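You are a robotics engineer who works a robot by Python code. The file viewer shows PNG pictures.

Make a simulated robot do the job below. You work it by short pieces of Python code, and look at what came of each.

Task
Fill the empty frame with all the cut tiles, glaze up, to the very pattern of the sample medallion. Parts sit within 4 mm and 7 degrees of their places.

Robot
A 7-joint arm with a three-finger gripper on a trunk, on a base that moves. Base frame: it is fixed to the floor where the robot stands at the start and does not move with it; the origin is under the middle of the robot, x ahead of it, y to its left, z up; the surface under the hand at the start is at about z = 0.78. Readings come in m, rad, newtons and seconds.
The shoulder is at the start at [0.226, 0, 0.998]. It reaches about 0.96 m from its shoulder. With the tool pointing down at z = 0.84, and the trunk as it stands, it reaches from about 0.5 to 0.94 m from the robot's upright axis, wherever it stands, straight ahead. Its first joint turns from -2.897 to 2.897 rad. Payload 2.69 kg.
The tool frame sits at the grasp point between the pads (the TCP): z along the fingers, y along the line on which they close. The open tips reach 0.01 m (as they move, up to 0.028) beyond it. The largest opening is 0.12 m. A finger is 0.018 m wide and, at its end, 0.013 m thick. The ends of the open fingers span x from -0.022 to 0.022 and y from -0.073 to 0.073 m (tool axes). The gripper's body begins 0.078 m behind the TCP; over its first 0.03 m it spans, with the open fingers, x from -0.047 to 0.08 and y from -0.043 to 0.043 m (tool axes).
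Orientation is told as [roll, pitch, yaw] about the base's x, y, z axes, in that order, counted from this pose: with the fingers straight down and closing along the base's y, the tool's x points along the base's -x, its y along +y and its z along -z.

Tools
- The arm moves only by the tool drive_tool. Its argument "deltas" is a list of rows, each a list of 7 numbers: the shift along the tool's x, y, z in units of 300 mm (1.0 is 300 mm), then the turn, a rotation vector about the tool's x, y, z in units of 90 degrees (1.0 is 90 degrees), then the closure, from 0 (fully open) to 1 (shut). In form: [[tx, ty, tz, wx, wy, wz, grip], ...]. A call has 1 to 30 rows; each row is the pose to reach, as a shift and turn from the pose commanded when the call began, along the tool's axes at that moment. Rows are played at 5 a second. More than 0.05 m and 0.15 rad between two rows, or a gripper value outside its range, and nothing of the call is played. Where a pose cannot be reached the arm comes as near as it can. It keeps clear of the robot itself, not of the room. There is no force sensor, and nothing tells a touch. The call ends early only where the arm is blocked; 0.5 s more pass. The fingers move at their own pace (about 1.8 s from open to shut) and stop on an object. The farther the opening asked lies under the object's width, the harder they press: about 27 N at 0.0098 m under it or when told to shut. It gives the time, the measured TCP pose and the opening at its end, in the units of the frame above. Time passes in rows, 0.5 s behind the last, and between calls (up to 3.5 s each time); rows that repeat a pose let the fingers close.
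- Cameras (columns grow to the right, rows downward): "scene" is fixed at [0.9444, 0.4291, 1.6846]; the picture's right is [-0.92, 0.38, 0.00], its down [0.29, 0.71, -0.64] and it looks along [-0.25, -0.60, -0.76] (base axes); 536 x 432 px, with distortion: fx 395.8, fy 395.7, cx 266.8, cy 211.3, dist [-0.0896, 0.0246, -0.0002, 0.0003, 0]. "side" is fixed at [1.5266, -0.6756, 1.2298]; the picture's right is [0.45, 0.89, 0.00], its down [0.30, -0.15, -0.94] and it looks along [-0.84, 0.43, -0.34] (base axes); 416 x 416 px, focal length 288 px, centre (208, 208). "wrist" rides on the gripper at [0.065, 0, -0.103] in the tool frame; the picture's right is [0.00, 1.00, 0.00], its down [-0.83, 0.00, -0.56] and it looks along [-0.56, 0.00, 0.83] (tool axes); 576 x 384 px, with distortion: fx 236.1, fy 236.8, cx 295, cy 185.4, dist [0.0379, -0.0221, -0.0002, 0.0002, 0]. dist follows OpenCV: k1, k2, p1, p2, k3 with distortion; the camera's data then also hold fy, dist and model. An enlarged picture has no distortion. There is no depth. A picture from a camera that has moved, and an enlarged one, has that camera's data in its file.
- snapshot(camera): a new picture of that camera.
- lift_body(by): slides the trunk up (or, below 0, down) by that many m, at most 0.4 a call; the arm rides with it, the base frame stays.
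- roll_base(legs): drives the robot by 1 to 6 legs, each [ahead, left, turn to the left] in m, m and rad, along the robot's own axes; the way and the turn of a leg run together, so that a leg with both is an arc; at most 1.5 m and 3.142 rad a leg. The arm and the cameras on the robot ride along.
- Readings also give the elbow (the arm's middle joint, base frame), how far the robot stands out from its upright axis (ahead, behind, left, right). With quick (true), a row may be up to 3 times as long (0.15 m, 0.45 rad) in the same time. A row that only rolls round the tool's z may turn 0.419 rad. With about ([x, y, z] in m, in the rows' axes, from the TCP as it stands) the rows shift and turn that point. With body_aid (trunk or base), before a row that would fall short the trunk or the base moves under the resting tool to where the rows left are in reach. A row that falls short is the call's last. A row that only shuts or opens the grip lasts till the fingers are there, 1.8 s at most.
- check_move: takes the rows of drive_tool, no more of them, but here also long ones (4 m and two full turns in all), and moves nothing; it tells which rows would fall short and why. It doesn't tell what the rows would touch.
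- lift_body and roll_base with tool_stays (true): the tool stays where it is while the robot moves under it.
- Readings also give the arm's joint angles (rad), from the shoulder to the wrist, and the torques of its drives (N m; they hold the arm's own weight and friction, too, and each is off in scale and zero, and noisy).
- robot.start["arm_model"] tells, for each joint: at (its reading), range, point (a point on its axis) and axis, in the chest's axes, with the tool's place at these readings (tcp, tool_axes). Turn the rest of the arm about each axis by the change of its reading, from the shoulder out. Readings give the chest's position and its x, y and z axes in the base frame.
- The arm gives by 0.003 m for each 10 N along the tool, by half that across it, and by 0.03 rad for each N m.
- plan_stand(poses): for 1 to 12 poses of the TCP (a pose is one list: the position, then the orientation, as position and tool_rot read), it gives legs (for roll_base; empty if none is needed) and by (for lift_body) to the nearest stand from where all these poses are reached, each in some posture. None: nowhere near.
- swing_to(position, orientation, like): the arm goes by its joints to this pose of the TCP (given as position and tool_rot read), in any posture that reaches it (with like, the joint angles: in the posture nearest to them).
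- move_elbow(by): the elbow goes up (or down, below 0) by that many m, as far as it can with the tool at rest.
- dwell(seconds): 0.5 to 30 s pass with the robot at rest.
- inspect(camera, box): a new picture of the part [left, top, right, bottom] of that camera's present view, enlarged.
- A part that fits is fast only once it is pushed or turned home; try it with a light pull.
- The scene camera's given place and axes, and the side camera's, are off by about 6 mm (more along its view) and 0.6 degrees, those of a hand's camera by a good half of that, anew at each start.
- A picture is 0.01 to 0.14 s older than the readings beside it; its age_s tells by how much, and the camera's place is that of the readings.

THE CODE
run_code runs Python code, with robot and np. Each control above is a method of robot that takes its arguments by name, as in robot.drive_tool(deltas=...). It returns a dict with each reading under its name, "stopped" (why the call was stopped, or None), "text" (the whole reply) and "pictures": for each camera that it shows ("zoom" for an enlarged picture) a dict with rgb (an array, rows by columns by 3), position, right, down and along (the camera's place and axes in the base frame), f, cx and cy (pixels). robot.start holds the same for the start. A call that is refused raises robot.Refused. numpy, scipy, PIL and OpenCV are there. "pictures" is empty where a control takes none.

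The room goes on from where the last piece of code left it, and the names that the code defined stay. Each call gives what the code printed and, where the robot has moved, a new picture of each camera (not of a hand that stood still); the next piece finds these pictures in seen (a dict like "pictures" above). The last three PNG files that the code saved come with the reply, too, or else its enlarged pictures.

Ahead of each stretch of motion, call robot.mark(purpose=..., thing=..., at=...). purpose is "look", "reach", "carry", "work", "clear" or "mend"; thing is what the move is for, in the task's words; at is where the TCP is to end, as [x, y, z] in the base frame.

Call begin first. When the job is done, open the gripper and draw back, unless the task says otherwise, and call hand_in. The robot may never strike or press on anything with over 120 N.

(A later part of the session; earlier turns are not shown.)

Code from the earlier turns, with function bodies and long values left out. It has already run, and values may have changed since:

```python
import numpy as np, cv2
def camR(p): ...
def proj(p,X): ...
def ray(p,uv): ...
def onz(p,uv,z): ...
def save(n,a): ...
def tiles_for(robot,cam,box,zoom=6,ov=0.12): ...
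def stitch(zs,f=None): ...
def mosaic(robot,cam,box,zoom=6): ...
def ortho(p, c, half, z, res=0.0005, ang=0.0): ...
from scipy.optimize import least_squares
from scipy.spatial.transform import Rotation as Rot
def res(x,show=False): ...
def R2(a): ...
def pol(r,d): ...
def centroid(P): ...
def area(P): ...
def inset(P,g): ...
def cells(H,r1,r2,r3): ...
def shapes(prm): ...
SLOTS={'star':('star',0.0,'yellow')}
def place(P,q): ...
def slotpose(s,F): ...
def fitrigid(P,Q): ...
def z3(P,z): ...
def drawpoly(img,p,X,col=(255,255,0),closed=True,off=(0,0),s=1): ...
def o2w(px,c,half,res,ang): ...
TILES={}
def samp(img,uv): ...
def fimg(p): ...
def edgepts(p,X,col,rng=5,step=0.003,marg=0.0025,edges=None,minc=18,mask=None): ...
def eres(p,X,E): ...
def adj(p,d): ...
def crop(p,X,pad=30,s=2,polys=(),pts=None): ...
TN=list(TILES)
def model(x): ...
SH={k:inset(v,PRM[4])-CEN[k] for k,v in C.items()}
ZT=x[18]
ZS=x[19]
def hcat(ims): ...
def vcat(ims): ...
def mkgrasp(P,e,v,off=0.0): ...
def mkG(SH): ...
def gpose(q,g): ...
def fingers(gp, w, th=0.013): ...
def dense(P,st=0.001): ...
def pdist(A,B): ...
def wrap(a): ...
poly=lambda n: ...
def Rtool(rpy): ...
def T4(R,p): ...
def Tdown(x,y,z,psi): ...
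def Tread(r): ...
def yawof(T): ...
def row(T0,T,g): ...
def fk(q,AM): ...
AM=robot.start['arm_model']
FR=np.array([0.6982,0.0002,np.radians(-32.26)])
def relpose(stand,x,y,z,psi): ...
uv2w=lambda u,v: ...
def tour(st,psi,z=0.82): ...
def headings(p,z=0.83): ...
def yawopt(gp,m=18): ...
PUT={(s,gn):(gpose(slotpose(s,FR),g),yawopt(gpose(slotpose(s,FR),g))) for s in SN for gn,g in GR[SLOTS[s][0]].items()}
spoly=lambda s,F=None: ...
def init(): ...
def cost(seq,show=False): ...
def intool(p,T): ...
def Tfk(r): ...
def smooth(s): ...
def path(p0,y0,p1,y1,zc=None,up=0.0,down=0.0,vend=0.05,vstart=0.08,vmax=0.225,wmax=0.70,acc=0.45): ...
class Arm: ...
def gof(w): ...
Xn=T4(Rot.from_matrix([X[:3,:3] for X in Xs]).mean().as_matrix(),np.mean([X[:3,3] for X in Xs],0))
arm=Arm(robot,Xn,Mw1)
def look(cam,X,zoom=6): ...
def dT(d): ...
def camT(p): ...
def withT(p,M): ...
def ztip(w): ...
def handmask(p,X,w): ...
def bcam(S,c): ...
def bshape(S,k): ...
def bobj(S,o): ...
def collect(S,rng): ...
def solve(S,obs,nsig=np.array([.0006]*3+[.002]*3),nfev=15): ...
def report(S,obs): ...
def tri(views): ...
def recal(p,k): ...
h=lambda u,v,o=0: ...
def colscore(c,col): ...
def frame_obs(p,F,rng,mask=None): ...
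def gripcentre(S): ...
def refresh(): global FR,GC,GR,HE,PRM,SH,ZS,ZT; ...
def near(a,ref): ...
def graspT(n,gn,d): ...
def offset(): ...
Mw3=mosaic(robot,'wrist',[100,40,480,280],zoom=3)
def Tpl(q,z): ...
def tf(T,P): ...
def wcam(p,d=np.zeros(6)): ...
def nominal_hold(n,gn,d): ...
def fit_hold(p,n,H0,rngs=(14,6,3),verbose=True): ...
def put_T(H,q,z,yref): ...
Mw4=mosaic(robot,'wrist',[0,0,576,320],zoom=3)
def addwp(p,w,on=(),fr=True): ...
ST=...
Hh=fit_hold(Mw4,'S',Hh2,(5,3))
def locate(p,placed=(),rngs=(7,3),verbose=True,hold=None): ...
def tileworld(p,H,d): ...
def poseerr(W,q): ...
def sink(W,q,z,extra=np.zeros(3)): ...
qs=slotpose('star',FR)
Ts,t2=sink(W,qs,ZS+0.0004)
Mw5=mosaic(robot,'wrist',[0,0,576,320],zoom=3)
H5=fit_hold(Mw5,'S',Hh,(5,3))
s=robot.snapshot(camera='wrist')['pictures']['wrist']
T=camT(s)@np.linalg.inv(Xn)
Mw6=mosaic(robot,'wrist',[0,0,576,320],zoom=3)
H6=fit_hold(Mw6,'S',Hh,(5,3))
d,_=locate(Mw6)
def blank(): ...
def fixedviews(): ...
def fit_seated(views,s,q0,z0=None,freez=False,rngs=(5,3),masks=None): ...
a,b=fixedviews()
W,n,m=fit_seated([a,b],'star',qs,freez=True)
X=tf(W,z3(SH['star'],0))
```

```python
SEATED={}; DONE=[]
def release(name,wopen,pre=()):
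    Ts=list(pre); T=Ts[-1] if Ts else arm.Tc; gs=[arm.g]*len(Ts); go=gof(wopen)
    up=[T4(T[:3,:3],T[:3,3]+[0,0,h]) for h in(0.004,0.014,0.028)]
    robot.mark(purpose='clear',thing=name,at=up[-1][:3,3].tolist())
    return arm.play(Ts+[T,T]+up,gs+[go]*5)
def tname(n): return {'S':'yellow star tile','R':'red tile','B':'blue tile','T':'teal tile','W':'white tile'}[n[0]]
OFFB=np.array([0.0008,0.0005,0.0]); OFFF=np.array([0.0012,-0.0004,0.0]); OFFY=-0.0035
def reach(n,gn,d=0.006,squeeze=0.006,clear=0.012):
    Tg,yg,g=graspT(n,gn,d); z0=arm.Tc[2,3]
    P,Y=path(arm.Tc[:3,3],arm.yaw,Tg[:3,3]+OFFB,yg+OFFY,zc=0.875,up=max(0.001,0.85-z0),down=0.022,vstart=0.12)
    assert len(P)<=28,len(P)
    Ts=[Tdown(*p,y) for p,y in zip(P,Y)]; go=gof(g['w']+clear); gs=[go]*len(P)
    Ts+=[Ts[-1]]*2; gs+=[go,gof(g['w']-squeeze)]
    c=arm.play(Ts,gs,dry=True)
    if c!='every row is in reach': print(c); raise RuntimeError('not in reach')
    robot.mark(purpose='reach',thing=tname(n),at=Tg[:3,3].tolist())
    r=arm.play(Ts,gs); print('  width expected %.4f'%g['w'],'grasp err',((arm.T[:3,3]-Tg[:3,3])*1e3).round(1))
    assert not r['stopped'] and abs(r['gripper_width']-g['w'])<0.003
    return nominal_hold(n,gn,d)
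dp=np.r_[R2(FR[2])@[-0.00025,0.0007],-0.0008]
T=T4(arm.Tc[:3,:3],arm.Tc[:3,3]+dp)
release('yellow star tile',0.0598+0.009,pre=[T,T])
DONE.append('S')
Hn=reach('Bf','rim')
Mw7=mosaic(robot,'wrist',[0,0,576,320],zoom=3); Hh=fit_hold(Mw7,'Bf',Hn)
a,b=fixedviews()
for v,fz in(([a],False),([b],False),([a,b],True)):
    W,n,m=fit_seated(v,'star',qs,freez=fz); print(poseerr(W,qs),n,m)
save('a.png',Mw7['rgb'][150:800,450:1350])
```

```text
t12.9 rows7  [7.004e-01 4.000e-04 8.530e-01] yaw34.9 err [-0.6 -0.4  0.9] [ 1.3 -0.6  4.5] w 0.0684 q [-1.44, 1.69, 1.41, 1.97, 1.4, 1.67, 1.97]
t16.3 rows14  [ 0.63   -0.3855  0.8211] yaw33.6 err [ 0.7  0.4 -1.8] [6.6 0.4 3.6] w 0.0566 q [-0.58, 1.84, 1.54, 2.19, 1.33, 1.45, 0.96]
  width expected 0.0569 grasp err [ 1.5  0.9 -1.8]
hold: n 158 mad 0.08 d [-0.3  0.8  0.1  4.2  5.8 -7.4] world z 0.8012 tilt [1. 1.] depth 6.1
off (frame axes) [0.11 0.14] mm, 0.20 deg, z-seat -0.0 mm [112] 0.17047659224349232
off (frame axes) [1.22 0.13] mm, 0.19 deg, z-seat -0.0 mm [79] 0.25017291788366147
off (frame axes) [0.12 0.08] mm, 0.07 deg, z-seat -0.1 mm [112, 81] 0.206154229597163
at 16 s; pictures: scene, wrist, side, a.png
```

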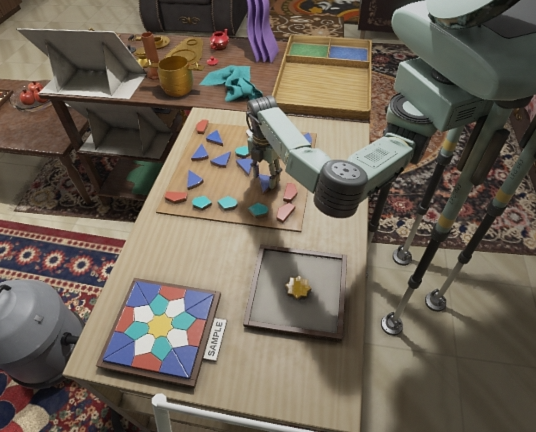

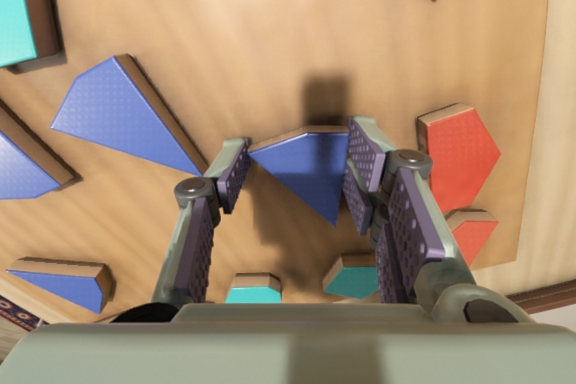

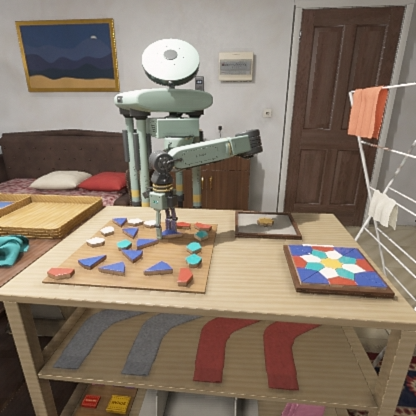

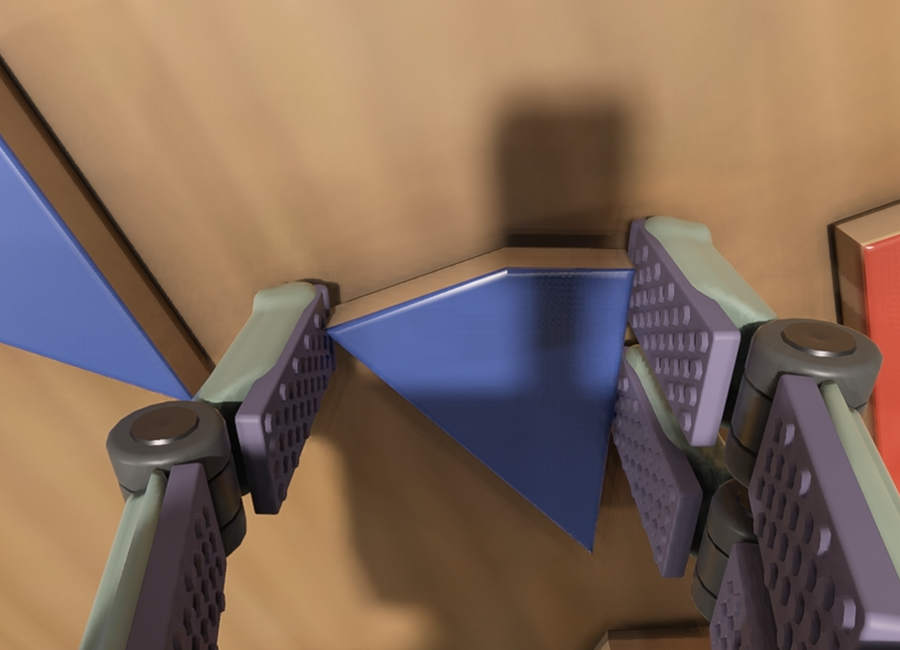

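```python
SEATED['star']=np.r_[W[:2,3],np.arctan2(W[1,0],W[0,0])]
def target(s):
    q=slotpose(s,FR); 
    if s[0] in 'rLR': q[:2]=FR[:2]+(q[:2]-FR[:2])*1.002
    if s[0]=='p': q[:2]=FR[:2]+(q[:2]-FR[:2])*1.002
    return q
def seatpoly(s): return z3(place(SH[SLOTS[s][0]],SEATED[s]),ZS)
def locate(p,hold=None,rngs=(9,4,3),verbose=True):
    fimg(p); d=np.zeros(6); sg=np.array([.0008]*3+[.002]*3); mk0=handmask(p,Xn@HE,arm.last['gripper_width']); mk=mk0
    if hold is not None:
        m=np.zeros(p['rgb'].shape[:2],np.uint8); cv2.fillConvexPoly(m,cv2.convexHull(proj(wcam(p),np.vstack([hold,hold-[0,0,0.016]])).astype(np.float32)).astype(np.int32),1); m=cv2.dilate(m,np.ones((21,21),np.uint8))
        mk=lambda P,uv: mk0(P,uv)|(m[np.clip(uv[:,1],0,m.shape[0]-1).astype(int),np.clip(uv[:,0],0,m.shape[1]-1).astype(int)]>0)
    for rg in rngs:
        pc=wcam(p,d); ob=[(bobj(ST,'Fo'),frame_obs(pc,ST['F'],rg,mk)[0],'rim')]
        if rg<9 or len(ob[0][1])<40:
            for s in SEATED:
                X=seatpoly(s)
                if ((X-pc['position'])@pc['along']).min()>0.03: ob.append((X,edgepts(pc,X,SLOTS[s][2],min(rg,5),step=0.004,mask=mk,minc=25),s))
        ob=[o for o in ob if len(o[1])>1]
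        s_=least_squares(lambda d:np.concatenate([eres(wcam(p,d),X,E)/0.7 for X,E,_ in ob]+[2*d/sg]),d,loss='soft_l1' if rg>4 else 'cauchy',x_scale=sg); d=s_.x
    if verbose: print('  locate d',(d*1e3).round(1),' '.join('%s:%d/%.1f'%(s,len(E),np.median(np.abs(eres(wcam(p,d),X,E)))) for X,E,s in ob))
    return d,ob
def measure(n,s,H,show=True,rngs=(14,6,3)):
    p=mosaic(robot,'wrist',[0,0,576,320],zoom=3); H=fit_hold(p,n,H,rngs); P=z3(SH[TILES[n]['kind']],0)
    d,ob=locate(p,tf(tileworld(p,H,np.zeros(6)),P)); W=tileworld(p,H,d); print('  ',s,poseerr(W,target(s)),'tilt',(W[:2,2]*1e3).round(0))
    Tv=camT(p)@dT(d)@np.linalg.inv(Xn); arm.Tv=Tv; print('   seen minus commanded',((Tv[:3,3]-arm.Tc[:3,3])*1e3).round(1),round(wrap(yawof(Tv)-yawof(arm.Tc))*1e3,1))
    arm.log[-1]['Tv']=Tv; arm.pic=p; arm.d=d
    if show:
        im=p['rgb'].copy(); pc=wcam(p,d)
        for X in[bobj(ST,'Fo'),tf(W,P)]+[seatpoly(k) for k in SEATED]:
            D=dense3(X); ok=((D-pc['position'])@pc['along'])>0.03
            if ok.all(): drawpoly(im,pc,X,(0,255,0))
        drawpoly(im,pc,z3(place(SH[SLOTS[s][0]],target(s)),ZS),(255,0,255))
        save('a.png',cv2.resize(im[:900,250:1550],None,fx=0.7,fy=0.7,interpolation=cv2.INTER_AREA))
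    return H,W
dense3=lambda X:X
def carry(n,s,gs,H,hz=0.021):
    Th,yh=put_T(H,target(s),ZS+hz,np.radians(PUT[s,gs][1]))
    P,Y=path(arm.Tc[:3,3],arm.yaw,Th[:3,3]+OFFF,yh+OFFY,zc=0.885,up=0.022,down=0.008); Ts=[Tdown(*p,y) for p,y in zip(P,Y)]
    assert len(P)<=30,len(P)
    c=arm.play(Ts,[arm.g]*len(P),dry=True)
    if c!='every row is in reach': print(c); raise RuntimeError('not in reach')
    robot.mark(purpose='carry',thing=tname(n),at=Th[:3,3].tolist())
    r=arm.play(Ts,[arm.g]*len(P)); assert not r['stopped']
def crosscheck(s,W):
    vs=[recal(look(c,W[:3,3]),k) for c,k in(('scene','sc'),('side','sd'))]
    W2,n,m=fit_seated(vs,s,np.r_[W[:2,3],np.arctan2(W[1,0],W[0,0])],z0=W[2,3],freez=True,rngs=(3,3)); print('   fixed cams:',poseerr(W2,target(s)),n,round(m,2)); return vs,W2
OFFF=np.array([0.0008,0,0]); OFFB=np.array([0.0003,0,0])
carry('Bf','R2','rim',Hh); Hh,W=measure('Bf','R2',Hh); vs,W2=crosscheck('R2',W)
```

```text
t19.7 rows15  [0.6588 0.0834 0.847 ] yaw58.0 err [-2.6  0.8  1.2] [2.3 3.3 1. ] w 0.0566 q [-1.62, 1.67, 1.42, 1.95, 1.42, 1.68, 1.79]
hold: n 146 mad 0.08 d [ 0.   0.   0.  -0.7 -0.7  0.9] world z 0.8271 tilt [1. 3.] depth 6.2
  locate d [ 0.2 -0.4 -0.7  0.1  1.7 -1.8] rim:87/0.1 star:43/0.3
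   R2 off (frame axes) [-2.47 -1.06] mm, 0.05 deg, z-seat 22.6 mm tilt [1. 3.]
   seen minus commanded [-3.3  0.4  1.5] 3.5
   fixed cams: off (frame axes) [-2.28 -1.01] mm, -0.31 deg, z-seat 22.6 mm [100, 92] 0.14
at 20 s; pictures: scene, wrist, side, a.png
```

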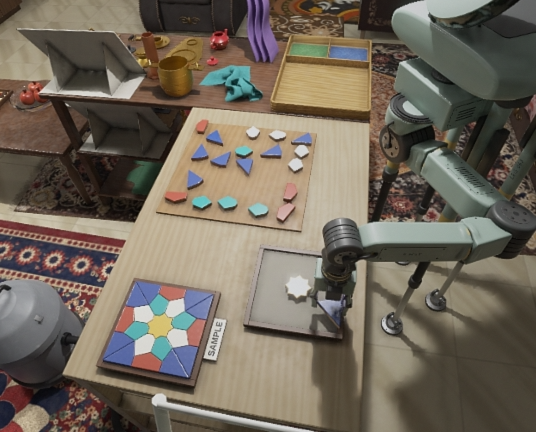

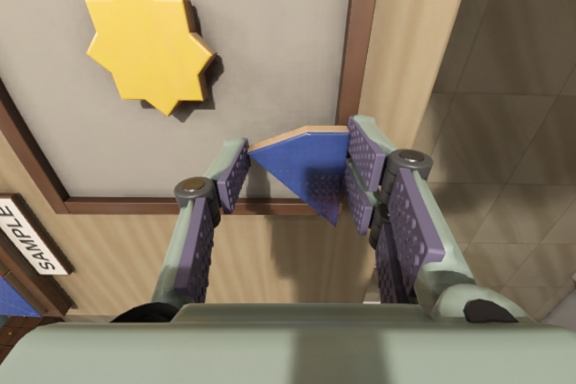

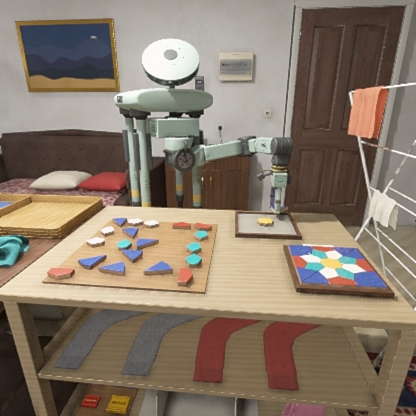

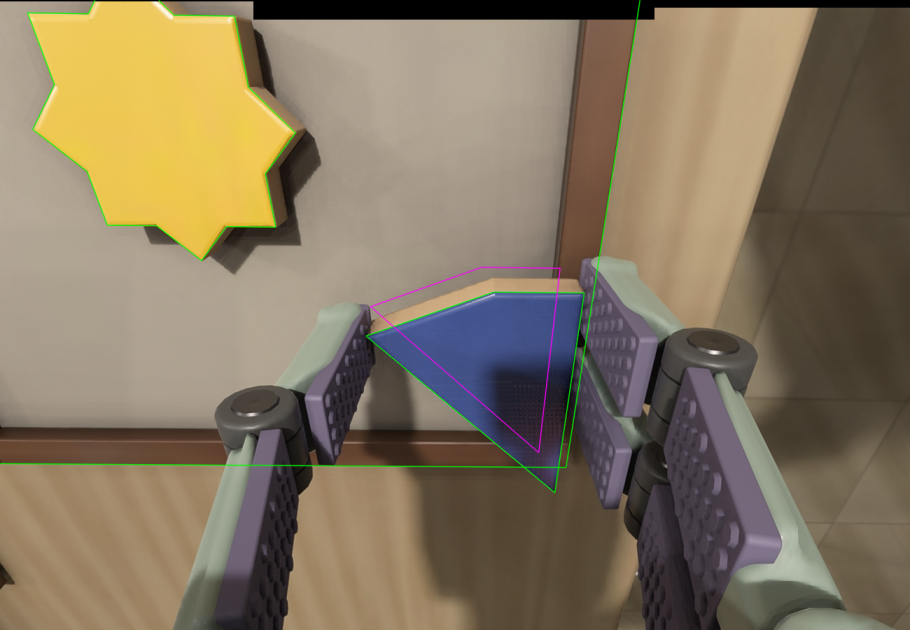

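```python
def lower(n,s,W,z):
    T_=arm.T; arm.T=arm.Tv
    Ts,t2=sink(W,target(s),z); arm.T=T_
    robot.mark(purpose='carry',thing=tname(n),at=t2.tolist())
    r=arm.play(Ts,[arm.g]*len(Ts)); assert not r['stopped']
lower('Bf','R2',W,ZS+0.0003)
Hh,W=measure('Bf','R2',Hh,rngs=(6,3)); vs,W2=crosscheck('R2',W)
```

```text
t20.9 rows5  [0.665  0.0821 0.8253] yaw57.9 err [ 0.9 -0.   1.7] [2.3 1.9 3.4] w 0.0566 q [-1.61, 1.64, 1.46, 1.95, 1.46, 1.65, 1.78]
hold: n 145 mad 0.06 d [ 0.  -0.  -0.   0.8 -2.8  1.6] world z 0.8053 tilt [2. 3.] depth 6.1
  locate d [ 1.7 -1.3 -1.6  0.7  1.2 -0.2] rim:61/0.1 star:27/0.3
   R2 off (frame axes) [ 1.98 -0.14] mm, 0.14 deg, z-seat 1.0 mm tilt [3. 3.]
   seen minus commanded [-1.7 -0.8  2.3] 4.3
   fixed cams: off (frame axes) [1.99 0.07] mm, -0.36 deg, z-seat 2.0 mm [96, 94] 0.13
at 21 s; pictures: scene, wrist, side, a.png
```

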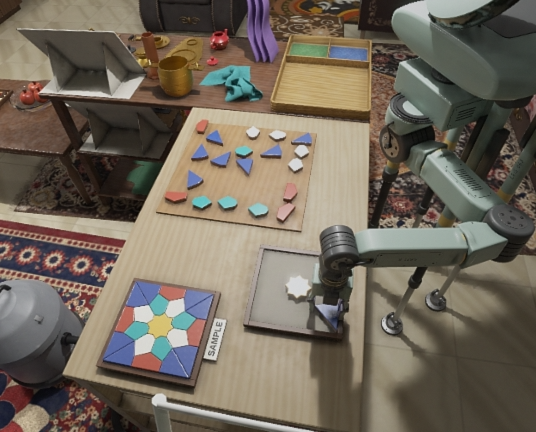

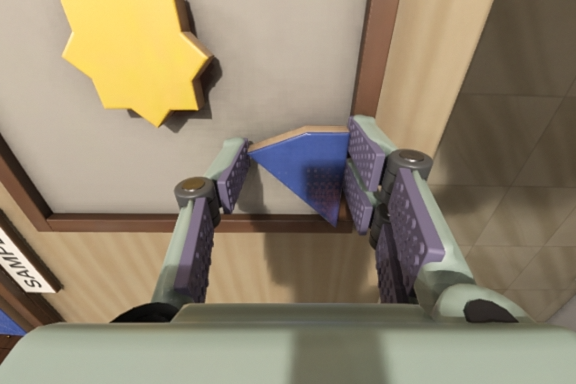

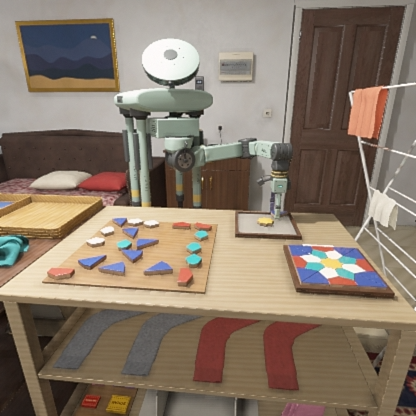

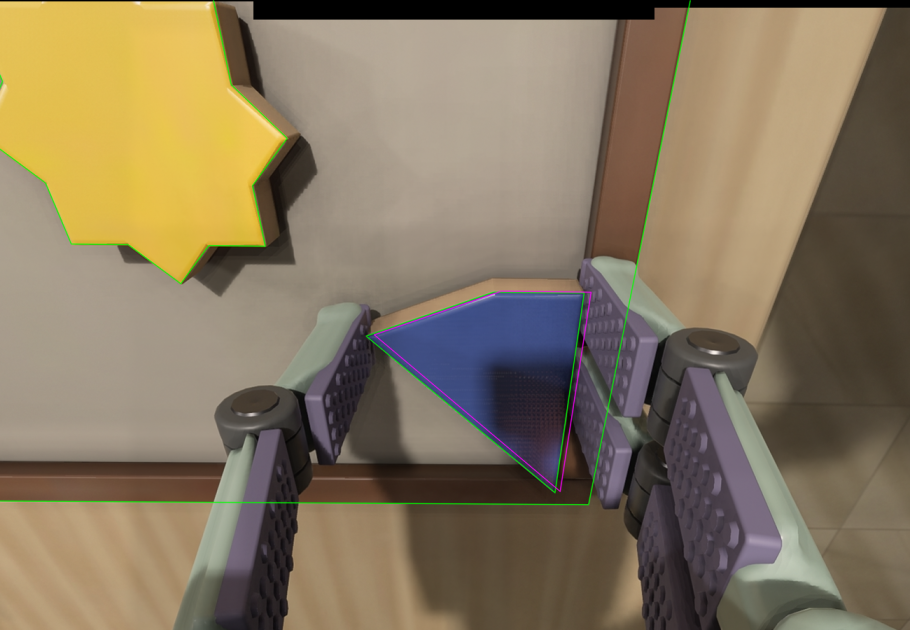

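```python
np.set_printoptions(linewidth=200,suppress=True)
for L in arm.log:
    r=L['r']; Tm=L['cam']@np.linalg.inv(Xn)
    print(r['time'],[((T[:3,3]-L['Tc'][:3,3])*1e3).round(1).tolist() for T in(Tm,Tread(r),Tfk(r))],((L['Tv'][:3,3]-L['Tc'][:3,3])*1e3).round(1) if 'Tv' in L else '',r['chest position'],r['robot x, y, heading'])
    print('     ',r['joint angles'],r['joint torques'])
s=robot.snapshot(camera='wrist'); print(s['pictures']['wrist']['position'],arm.cam['position'],s['pictures']['wrist']['age_s'],arm.cam['age_s'])
Hh,W=measure('Bf','R2',Hh,rngs=(6,3),show=False); blank()
```

```text
4.8 [[-1.3, -0.0, 0.1], [-1.5, 0.1, -1.3], [-0.3, -0.9, -0.7]]  [0.1963, -0.1904, 0.9984] [0.0687, -0.1879, -0.0]
      [-0.445, 1.82, 1.562, 1.768, 1.326, 1.536, 1.066] [0.04, 15.1, -11.3, -3.08, -0.06, -0.25, -0.17]
6.6 [[-1.9, -1.4, -0.2], [-0.2, -0.3, -0.2], [-0.4, -0.4, 0.3]]  [0.1962, -0.1904, 0.9984] [0.0687, -0.1879, -0.0]
      [-0.442, 1.791, 1.599, 1.772, 1.363, 1.506, 1.066] [0.3, 15.7, -10.92, -2.9, -0.1, -0.23, -0.12]
9.6 [[-2.2, 0.9, 0.2], [-2.0, 1.4, 0.3], [-0.7, 0.3, 0.0]]  [0.1963, -0.1904, 0.9984] [0.0687, -0.1879, -0.0]
      [-1.44, 1.682, 1.426, 1.976, 1.408, 1.66, 1.977] [-0.13, 14.17, -11.24, -2.43, -0.13, -0.21, -0.1]
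10.9 [[-1.5, 0.4, -0.4], [-0.8, 0.3, -0.8], [-1.0, -0.3, -0.0]]  [0.1963, -0.1904, 0.9983] [0.0687, -0.1879, -0.0]
      [-1.44, 1.658, 1.463, 1.99, 1.443, 1.634, 1.969] [-0.28, 13.89, -10.9, -1.79, -0.03, -0.21, -0.17]
12.9 [[-0.6, -0.4, 0.9], [-0.6, 0.5, 1.1], [-0.1, -0.7, 0.5]]  [0.1963, -0.1904, 0.9983] [0.0686, -0.1879, -0.0]
      [-1.435, 1.693, 1.414, 1.972, 1.396, 1.667, 1.974] [0.36, 14.22, -10.63, -2.75, -0.18, -0.05, -0.1]
16.3 [[0.7, 0.4, -1.8], [0.7, -0.1, -1.7], [0.4, -0.6, -0.8]]  [0.1962, -0.1904, 0.9984] [0.0687, -0.1879, -0.0]
      [-0.581, 1.838, 1.536, 2.19, 1.33, 1.45, 0.955] [0.06, 12.26, -9.98, -3.39, -0.08, -0.25, -0.11]
19.7 [[-2.6, 0.8, 1.2], [-2.0, 0.8, 1.2], [-1.1, 0.0, 1.2]] [-3.3  0.4  1.5] [0.1963, -0.1904, 0.999] [0.0687, -0.1879, -0.0]
      [-1.621, 1.667, 1.417, 1.948, 1.424, 1.681, 1.787] [-0.22, 14.28, -11.29, -1.98, -0.1, -0.28, -0.15]
20.9 [[0.9, -0.0, 1.7], [-0.3, -1.3, 1.2], [0.2, -0.9, 2.2]] [-1.7 -0.8  2.3] [0.1963, -0.1904, 0.999] [0.0687, -0.1879, -0.0]
      [-1.613, 1.642, 1.456, 1.953, 1.463, 1.653, 1.782] [0.63, 13.95, -9.13, -1.17, -0.45, 0.02, -0.21]
[0.6312 0.0272 0.9276] [0.6312 0.0272 0.9276] 0.019 0.019
hold: n 145 mad 0.06 d [-0.  -0.  -0.  -0.1 -0.3  0.2] world z 0.8053 tilt [2. 2.] depth 6.1
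  locate d [ 1.7 -1.4 -1.5  0.5  1.2 -0.2] rim:62/0.2 star:26/0.3
   R2 off (frame axes) [ 2.02 -0.11] mm, 0.14 deg, z-seat 0.9 mm tilt [4. 2.]
   seen minus commanded [-1.7 -0.8  2.2] 4.2
at 21 s; pictures: a.png
```

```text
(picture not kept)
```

```python
vs,W2=crosscheck('R2',W)
X=tf(W2,z3(SH['bR'],0)); Fo,Fi=bobj(ST,'Fo'),bobj(ST,'Fi')
save('a.png',hcat([crop(vs[0],X,70,3,[Fo,Fi]),crop(vs[1],X,70,3.5,[Fo,Fi])]))
z=robot.inspect(camera='wrist',box=[290,110,434,206])['pictures']['zoom']; z2=robot.inspect(camera='wrist',box=[280,170,424,266])['pictures']['zoom']
save('b.png',hcat([z['rgb'],z2['rgb']]))
```

```text
fixed cams: off (frame axes) [1.98 0.07] mm, -0.35 deg, z-seat 1.9 mm [96, 93] 0.13
at 21 s; pictures: a.png, b.png
```

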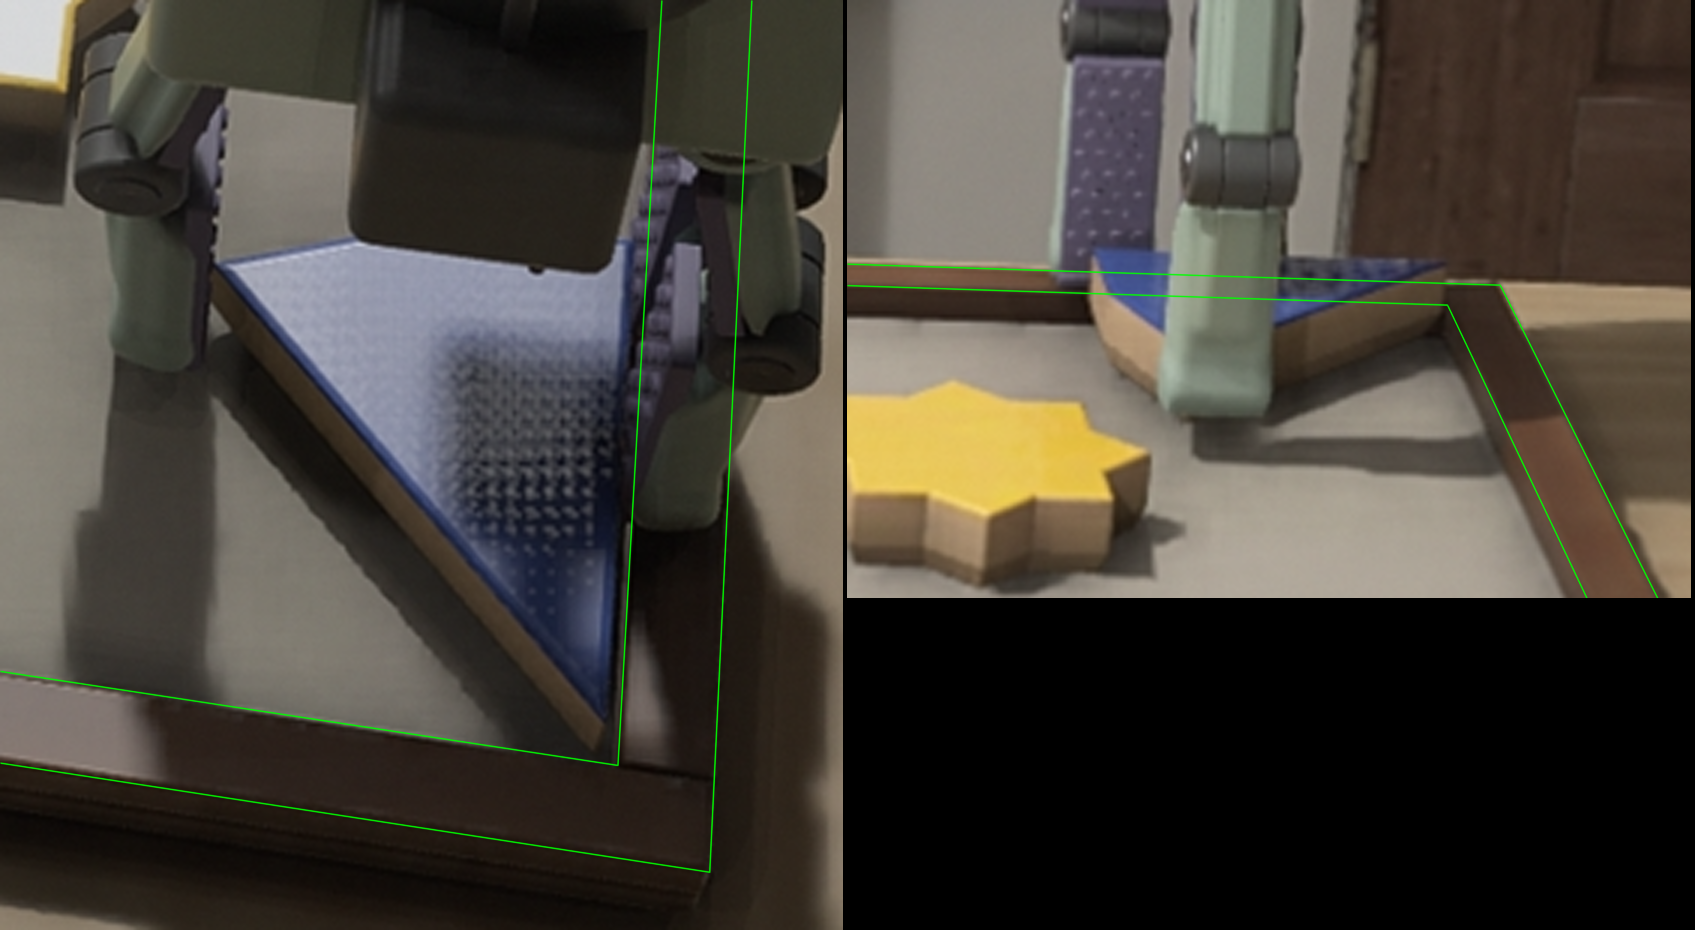

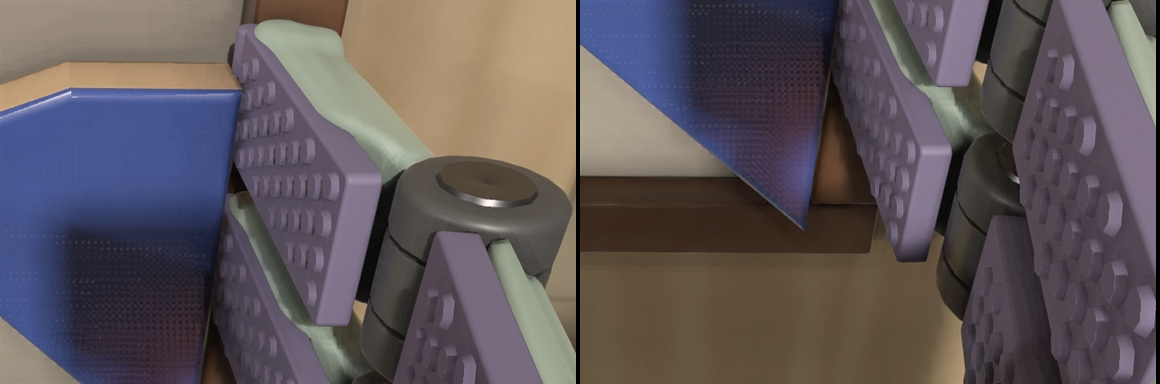

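```python
def jac(q):
    T,_=fk(q,AM); J=np.zeros((6,7))
    for i in range(7):
        qq=np.array(q,float); qq[i]+=1e-6; T2,_=fk(qq,AM); J[:3,i]=(T2[:3,3]-T[:3,3])/1e-6; J[3:,i]=Rot.from_matrix(T2[:3,:3]@T[:3,:3].T).as_rotvec()/1e-6
    return J
def force(tau,tau0,q):
    w=1/np.array([.4,.5,.5,.4,.08,.08,.05]); return np.linalg.lstsq(jac(q)[:3].T*w[:,None],-(np.array(tau)-tau0)*w,rcond=None)[0]
L=arm.log; print('force',force(L[-1]['r']['joint torques'],L[3]['r']['joint torques'],L[-1]['r']['joint angles']).round(1))
def nudge(n,s,W,dz=0.0,gain=1.0):
    q=target(s); dy=wrap(q[2]-np.arctan2(W[1,0],W[0,0])); dy=dy if abs(dy)>0.006 else 0.0; t=arm.Tv[:3,3]
    dp=np.r_[(q[:2]+R2(dy)@(t[:2]-W[:2,3])-t[:2])*gain,dz]
    T=Tdown(*(arm.Tc[:3,3]+dp),arm.yaw+dy); robot.mark(purpose='carry',thing=tname(n),at=(t+dp).tolist()); return arm.play([T],[arm.g])
r=nudge('Bf','R2',W); print(r['joint torques'])
Hh,W=measure('Bf','R2',Hh,rngs=(6,3),show=False); vs,W2=crosscheck('R2',W); blank()
```

```text
force [1.4 1.5 2.4]
t21.4 rows1  [0.6629 0.0819 0.8262] yaw57.9 err [ 0.5 -1.4  2.7] [2.1 3.4 1.5] w 0.0566 q [-1.61, 1.64, 1.46, 1.95, 1.46, 1.65, 1.78]
[-1.38, 13.83, -8.53, -1.91, 0.3, 0.32, -0.15]
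hold: n 146 mad 0.06 d [-0.   0.  -0.  -0.3  0.1 -0.1] world z 0.8062 tilt [4. 2.] depth 6.1
  locate d [ 0.9 -1.1 -0.4  0.5  1.5 -0.9] rim:75/0.1 star:36/0.3
   R2 off (frame axes) [ 1.08 -0.48] mm, 0.07 deg, z-seat 1.1 mm tilt [5. 2.]
   seen minus commanded [-1.  -1.8  2.4] 3.0
   fixed cams: off (frame axes) [ 1.54 -0.63] mm, -0.39 deg, z-seat 1.4 mm [95, 91] 0.13
at 21 s; pictures: scene, wrist, side, a.png
```

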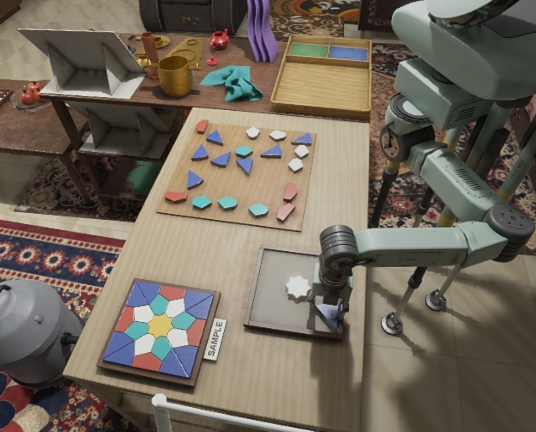

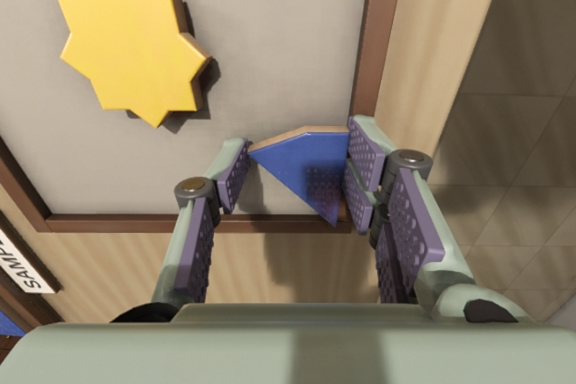

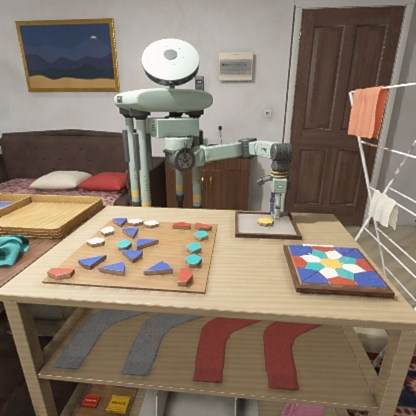

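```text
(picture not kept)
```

```python
print('force',force(L[-1]['r']['joint torques'],L[3]['r']['joint torques'],L[-1]['r']['joint angles']).round(1))
T=T4(arm.Tc[:3,:3],arm.Tc[:3,3]+[0,0,0.0015]); robot.mark(purpose='carry',thing='blue tile',at=T[:3,3].tolist()); r=arm.play([T],[arm.g]); print(r['joint torques'],r['chest position'])
print('force',force(L[-1]['r']['joint torques'],L[3]['r']['joint torques'],L[-1]['r']['joint angles']).round(1))
Hh,W=measure('Bf','R2',Hh,rngs=(6,3),show=False); vs,W2=crosscheck('R2',W); blank()
```

```text
force [ 1.7 -2.1  4.2]
t22.1 rows1  [0.6617 0.0825 0.8248] yaw57.9 err [-0.7 -0.9 -0.2] [1.3 1.9 1.4] w 0.0566 q [-1.62, 1.64, 1.46, 1.96, 1.46, 1.65, 1.78]
[-0.69, 14.01, -10.89, -2.53, 0.13, 0.1, -0.17] [0.1945, -0.1901, 0.9989]
force [ 0.9 -1.1 -0.4]
hold: n 148 mad 0.06 d [ 0.   0.   0.   0.6  0.4 -0.2] world z 0.8048 tilt [2. 4.] depth 6.1
  locate d [ 1.1  0.2 -1.3  0.8  2.7 -1. ] rim:77/0.1 star:36/0.3
   R2 off (frame axes) [-0.55 -0.21] mm, 0.10 deg, z-seat 1.1 mm tilt [4. 4.]
   seen minus commanded [-2.3 -0.7  0.9] 3.8
   fixed cams: off (frame axes) [-0.11 -0.54] mm, -0.32 deg, z-seat 1.4 mm [97, 93] 0.15
at 22 s; pictures: scene, wrist, side, a.png
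```

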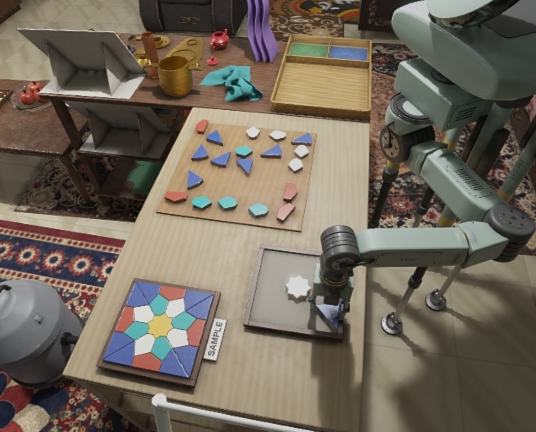

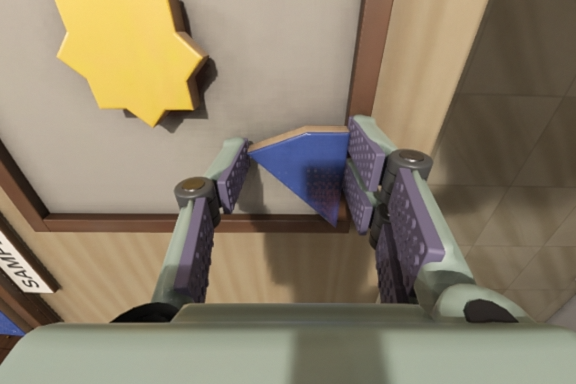

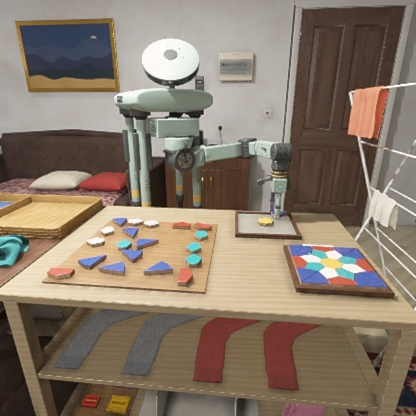

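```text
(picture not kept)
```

```python
release('blue tile',0.0566+0.009); DONE.append('Bf'); print(arm.last['chest position'],arm.last['robot x, y, heading'])
Hn=reach('Rc','long')
def survey(ss,show=True):
    a,b=fixedviews()
    for s in ss:
        q0=SEATED.get(s,target(s))
        W,n,m=fit_seated([a,b],s,q0,freez=True,rngs=(5,3)); Wa,na,ma=fit_seated([a],s,q0,rngs=(5,3))
        print(s,poseerr(W,target(s)),'tilt',(W[:2,2]*1e3).round(0),n,round(m,2),'| scene only',poseerr(Wa,target(s))[17:-16],round(ma,2))
        SEATED[s]=np.r_[Wa[:2,3],np.arctan2(Wa[1,0],Wa[0,0])]
    if show:
        im=ortho(a,FR,0.125,ZS,0.0004,FR[2]); save('a.png',im)
    return a,b
a,b=survey(['star','R2'])
```

```text
t23.7 rows5  [0.6608 0.0824 0.8527] yaw57.9 err [-1.6 -0.9 -0.3] [0.8 3.  2.5] w 0.0653 q [-1.62, 1.68, 1.41, 1.94, 1.41, 1.69, 1.79]
[0.1945, -0.1901, 0.9989] [0.0686, -0.1879, -0.0]
t27.0 rows13  [ 0.6307 -0.2412  0.8238] yaw32.8 err [ 0.5  0.8 -0.3] [1.6 3.3 3.5] w 0.0378 q [-1.04, 1.75, 1.46, 2.34, 1.36, 1.53, 1.26]
  width expected 0.0379 grasp err [ 0.8  0.8 -0.3]
star off (frame axes) [0.07 0.15] mm, 0.03 deg, z-seat 0.1 mm tilt [  3. -12.] [112, 112] 0.16 | scene only [0.07 0.12] mm, 0.11 deg 0.11
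R2 off (frame axes) [-0.35 -0.18] mm, -0.04 deg, z-seat -0.2 mm tilt [15. -6.] [130, 130] 0.13 | scene only [-0.32 -0.03] mm, 0.11 de 0.07
at 27 s; pictures: scene, wrist, side, a.png
```

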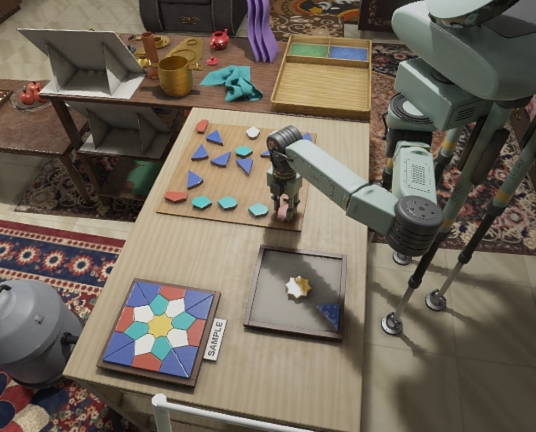

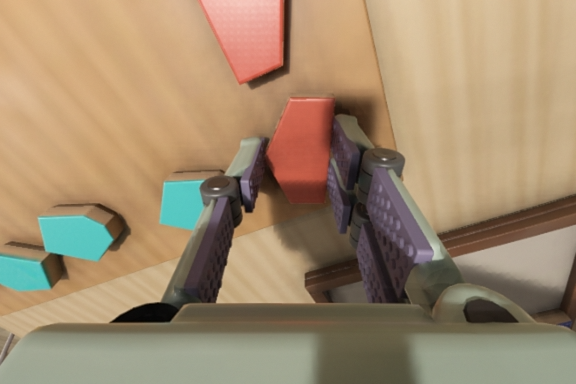

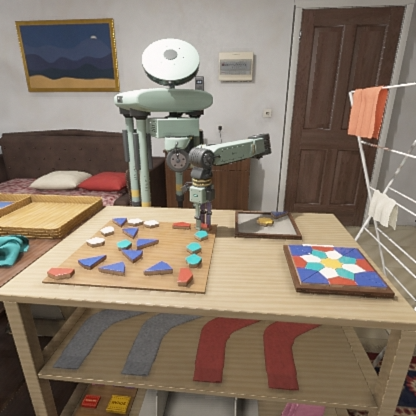

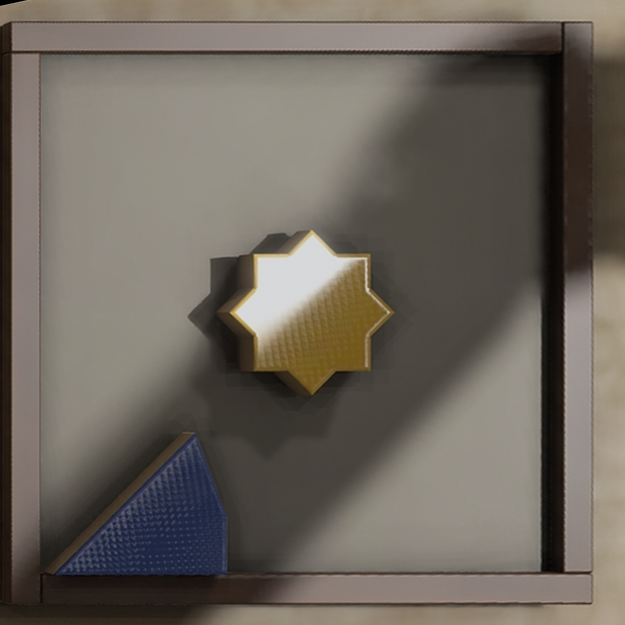

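```python
p=mosaic(robot,'wrist',[0,0,576,320],zoom=3); Hh=fit_hold(p,'Rc',Hn)
def locate_board(p,skip):
    d=np.zeros(6); sg=np.array([.0008]*3+[.002]*3); mk=handmask(p,Xn@HE,arm.last['gripper_width'])
    for rg in(12,5,3):
        pc=wcam(p,d); ob=[]
        for n in TN:
            X=bobj(ST,n)
            if n not in skip and ((X-pc['position'])@pc['along']).min()>0.03: ob.append((X,edgepts(pc,X,TILES[n]['col'],rg,mask=mk)))
        ob=[o for o in ob if len(o[1])>2]
        d=least_squares(lambda d:np.concatenate([eres(wcam(p,d),X,E)/0.7 for X,E in ob]+[2*d/sg]),d,loss='cauchy',x_scale=sg).x
    return d,sum(len(o[1]) for o in ob)
d,nn=locate_board(p,DONE+['Rc']); Wb=tileworld(p,Hh,d); print(nn,(d*1e3).round(1),'z above board seat',(Wb[2,3]-ZT)*1e3)
Tv=camT(p)@dT(d)@np.linalg.inv(Xn); print('seen-commanded',((Tv[:3,3]-arm.Tc[:3,3])*1e3).round(1))
vv=[recal(look(c,Wb[:3,3]),k) for c,k in(('scene','sc'),('side','sd'))]
W2,n,m=fit_seated(vv,'r0',np.r_[Wb[:2,3],np.arctan2(Wb[1,0],Wb[0,0])],z0=ZT,freez=True,rngs=(3,3)); print('fixed',(W2[2,3]-ZT)*1e3,(W2[:3,3]-Wb[:3,3])*1e3,n,m)
def tips(T,w): return [tf(T,np.array([[a,s*w/2,ztip(w)],[b,s*w/2,ztip(w)],[b,s*(w/2+.013),ztip(w)],[a,s*(w/2+.013),ztip(w)]])+GC) for a,b,s in((-.009,.009,-1),(-.022,-.004,1),(.004,.022,1))]
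X=tf(Wb,z3(SH['red'],0))
im1=crop(vv[1],np.vstack([X,X+[0,0,.02]]),35,5,tips(Tv,0.0378))
im2=crop(vs[1],np.vstack(tips(arm.Tv,0.0566)),30,6,tips(arm.Tv,0.0566)[:2])
save('a.png',hcat([im1,im2]))
```

```text
hold: n 124 mad 0.11 d [ -0.1  -0.6  -1.  -26.8  13.2  -4.4] world z 0.8016 tilt [-26.  -5.] depth 5.0
122 [ 0.6 -0.  -0.9  5.5 -0.  -0.6] z above board seat -0.8803891124993246
seen-commanded [-0.7  0.8  0.1]
fixed 0.23305909309767614 [ 0.01853116 -0.15581336  1.11344821] [56, 72] 0.19011510546374555
at 27 s; pictures: a.png
```

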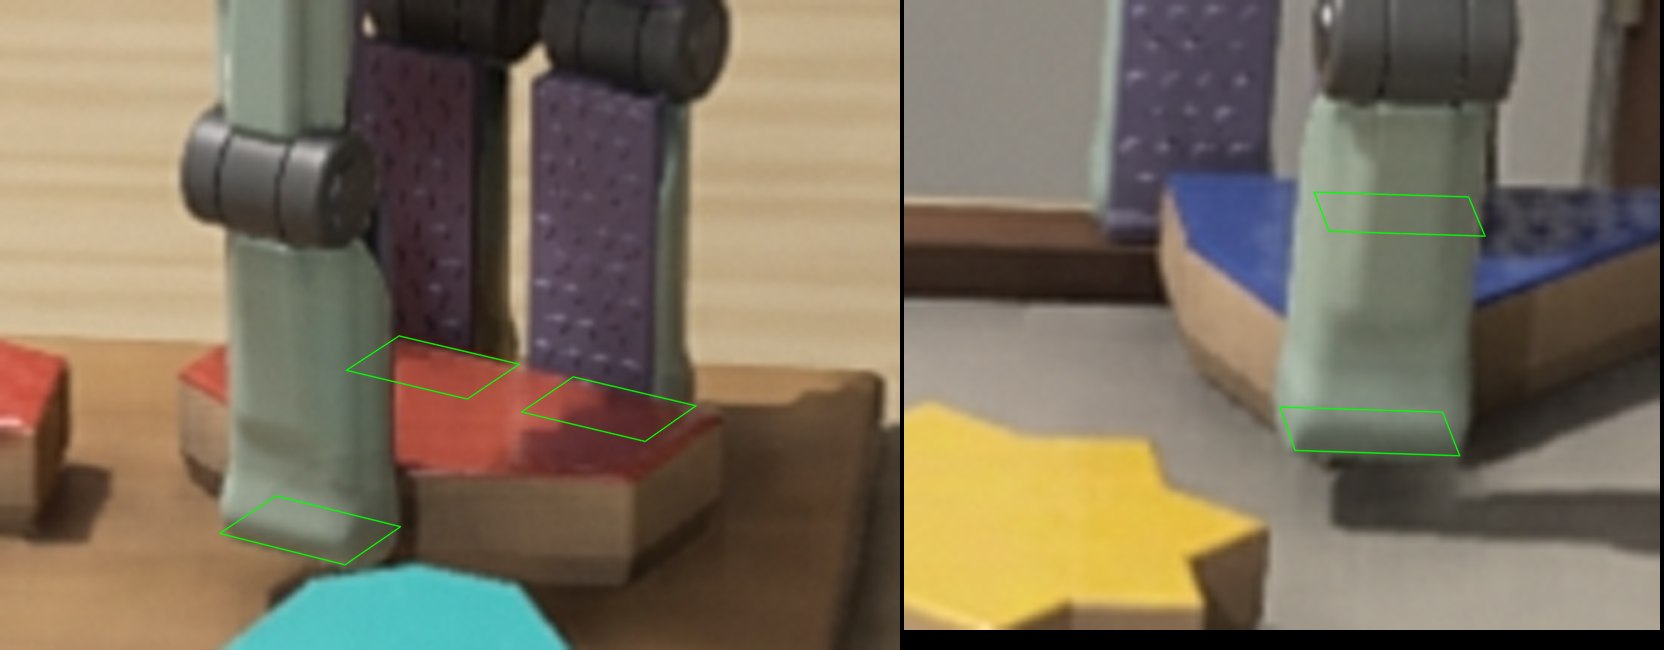

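```python
_cs2=colscore
NORM=[False]
def colscore(c,col):
    v=_cs2(c,col)
    if NORM[0] and col in('red','blue','teal','yellow'):
        if col=='yellow': v=(c[...,0]+c[...,1])/2-c[...,2]
        return v/(c.mean(-1)+15)*120
    if NORM[0] and col=='white': return (c[...,2]-c[...,0])/(c.mean(-1)+15)*300
    return v
pr=p
for nm in(False,True):
    NORM[0]=nm
    for pp,n,H_ in((Mw3,'S',nominal_hold('S','3',.006)),(Mw7,'Bf',nominal_hold('Bf','rim',.006)),(pr,'Rc',Hn)):
        H2=fit_hold(pp,n,H_)
    d,nn=locate_board(pr,DONE+['Rc']); Wb=tileworld(pr,H2,d); print('  ',nn,(d*1e3).round(1),'z above board seat',(Wb[2,3]-ZT)*1e3,Wb[:2,2].round(3))
ims=[]
X=tf(camT(pr)@np.linalg.inv(Xn)@H2,z3(SH['red'],0))
for nm in(False,True):
    NORM[0]=nm; E=edgepts(wcam(pr),X,'red',5,step=0.0012,marg=0.002); ims.append(crop(wcam(pr),X,20,2.2,[],E[:,2:4]))
    e=eres(wcam(pr),X,E); print([round(float(np.median(e[E[:,0]==i])),2) for i in range(5) if (E[:,0]==i).any()])
save('a.png',hcat(ims))
```

```text
hold: n 144 mad 0.18 d [-0.  -0.2  0.1 -1.1  0.4  2.3] world z 0.8024 tilt [-2. -2.] depth 7.5
hold: n 158 mad 0.08 d [-0.3  0.8  0.1  4.2  5.8 -7.4] world z 0.8012 tilt [1. 1.] depth 7.2
hold: n 124 mad 0.11 d [ -0.1  -0.6  -1.  -26.8  13.2  -4.4] world z 0.8016 tilt [-26.  -5.] depth 5.0
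   122 [ 0.6 -0.  -0.9  5.5 -0.  -0.6] z above board seat -0.8803891124993246 [-0.022 -0.002]
hold: n 133 mad 0.68 d [ -0.   -0.5   1.  -19.8   8.6  -8.5] world z 0.8033 tilt [13. 11.] depth 8.3
hold: n 162 mad 0.17 d [-0.4  0.8  0.4  7.1  4.6 -7. ] world z 0.8015 tilt [4. 1.] depth 7.5
hold: n 137 mad 0.21 d [ -0.1  -0.5  -0.7 -17.9  12.8  -4.4] world z 0.8019 tilt [-19.  -0.] depth 5.3
   120 [ 0.6 -0.4 -0.6  3.4 -0.3 -0.4] z above board seat -0.9543840498205114 [-0.016  0.002]
[-0.14, -0.09, -0.22, -0.19, 0.67]
[0.11, -0.0, 0.01, -0.06, 0.01]
at 27 s; pictures: a.png
```

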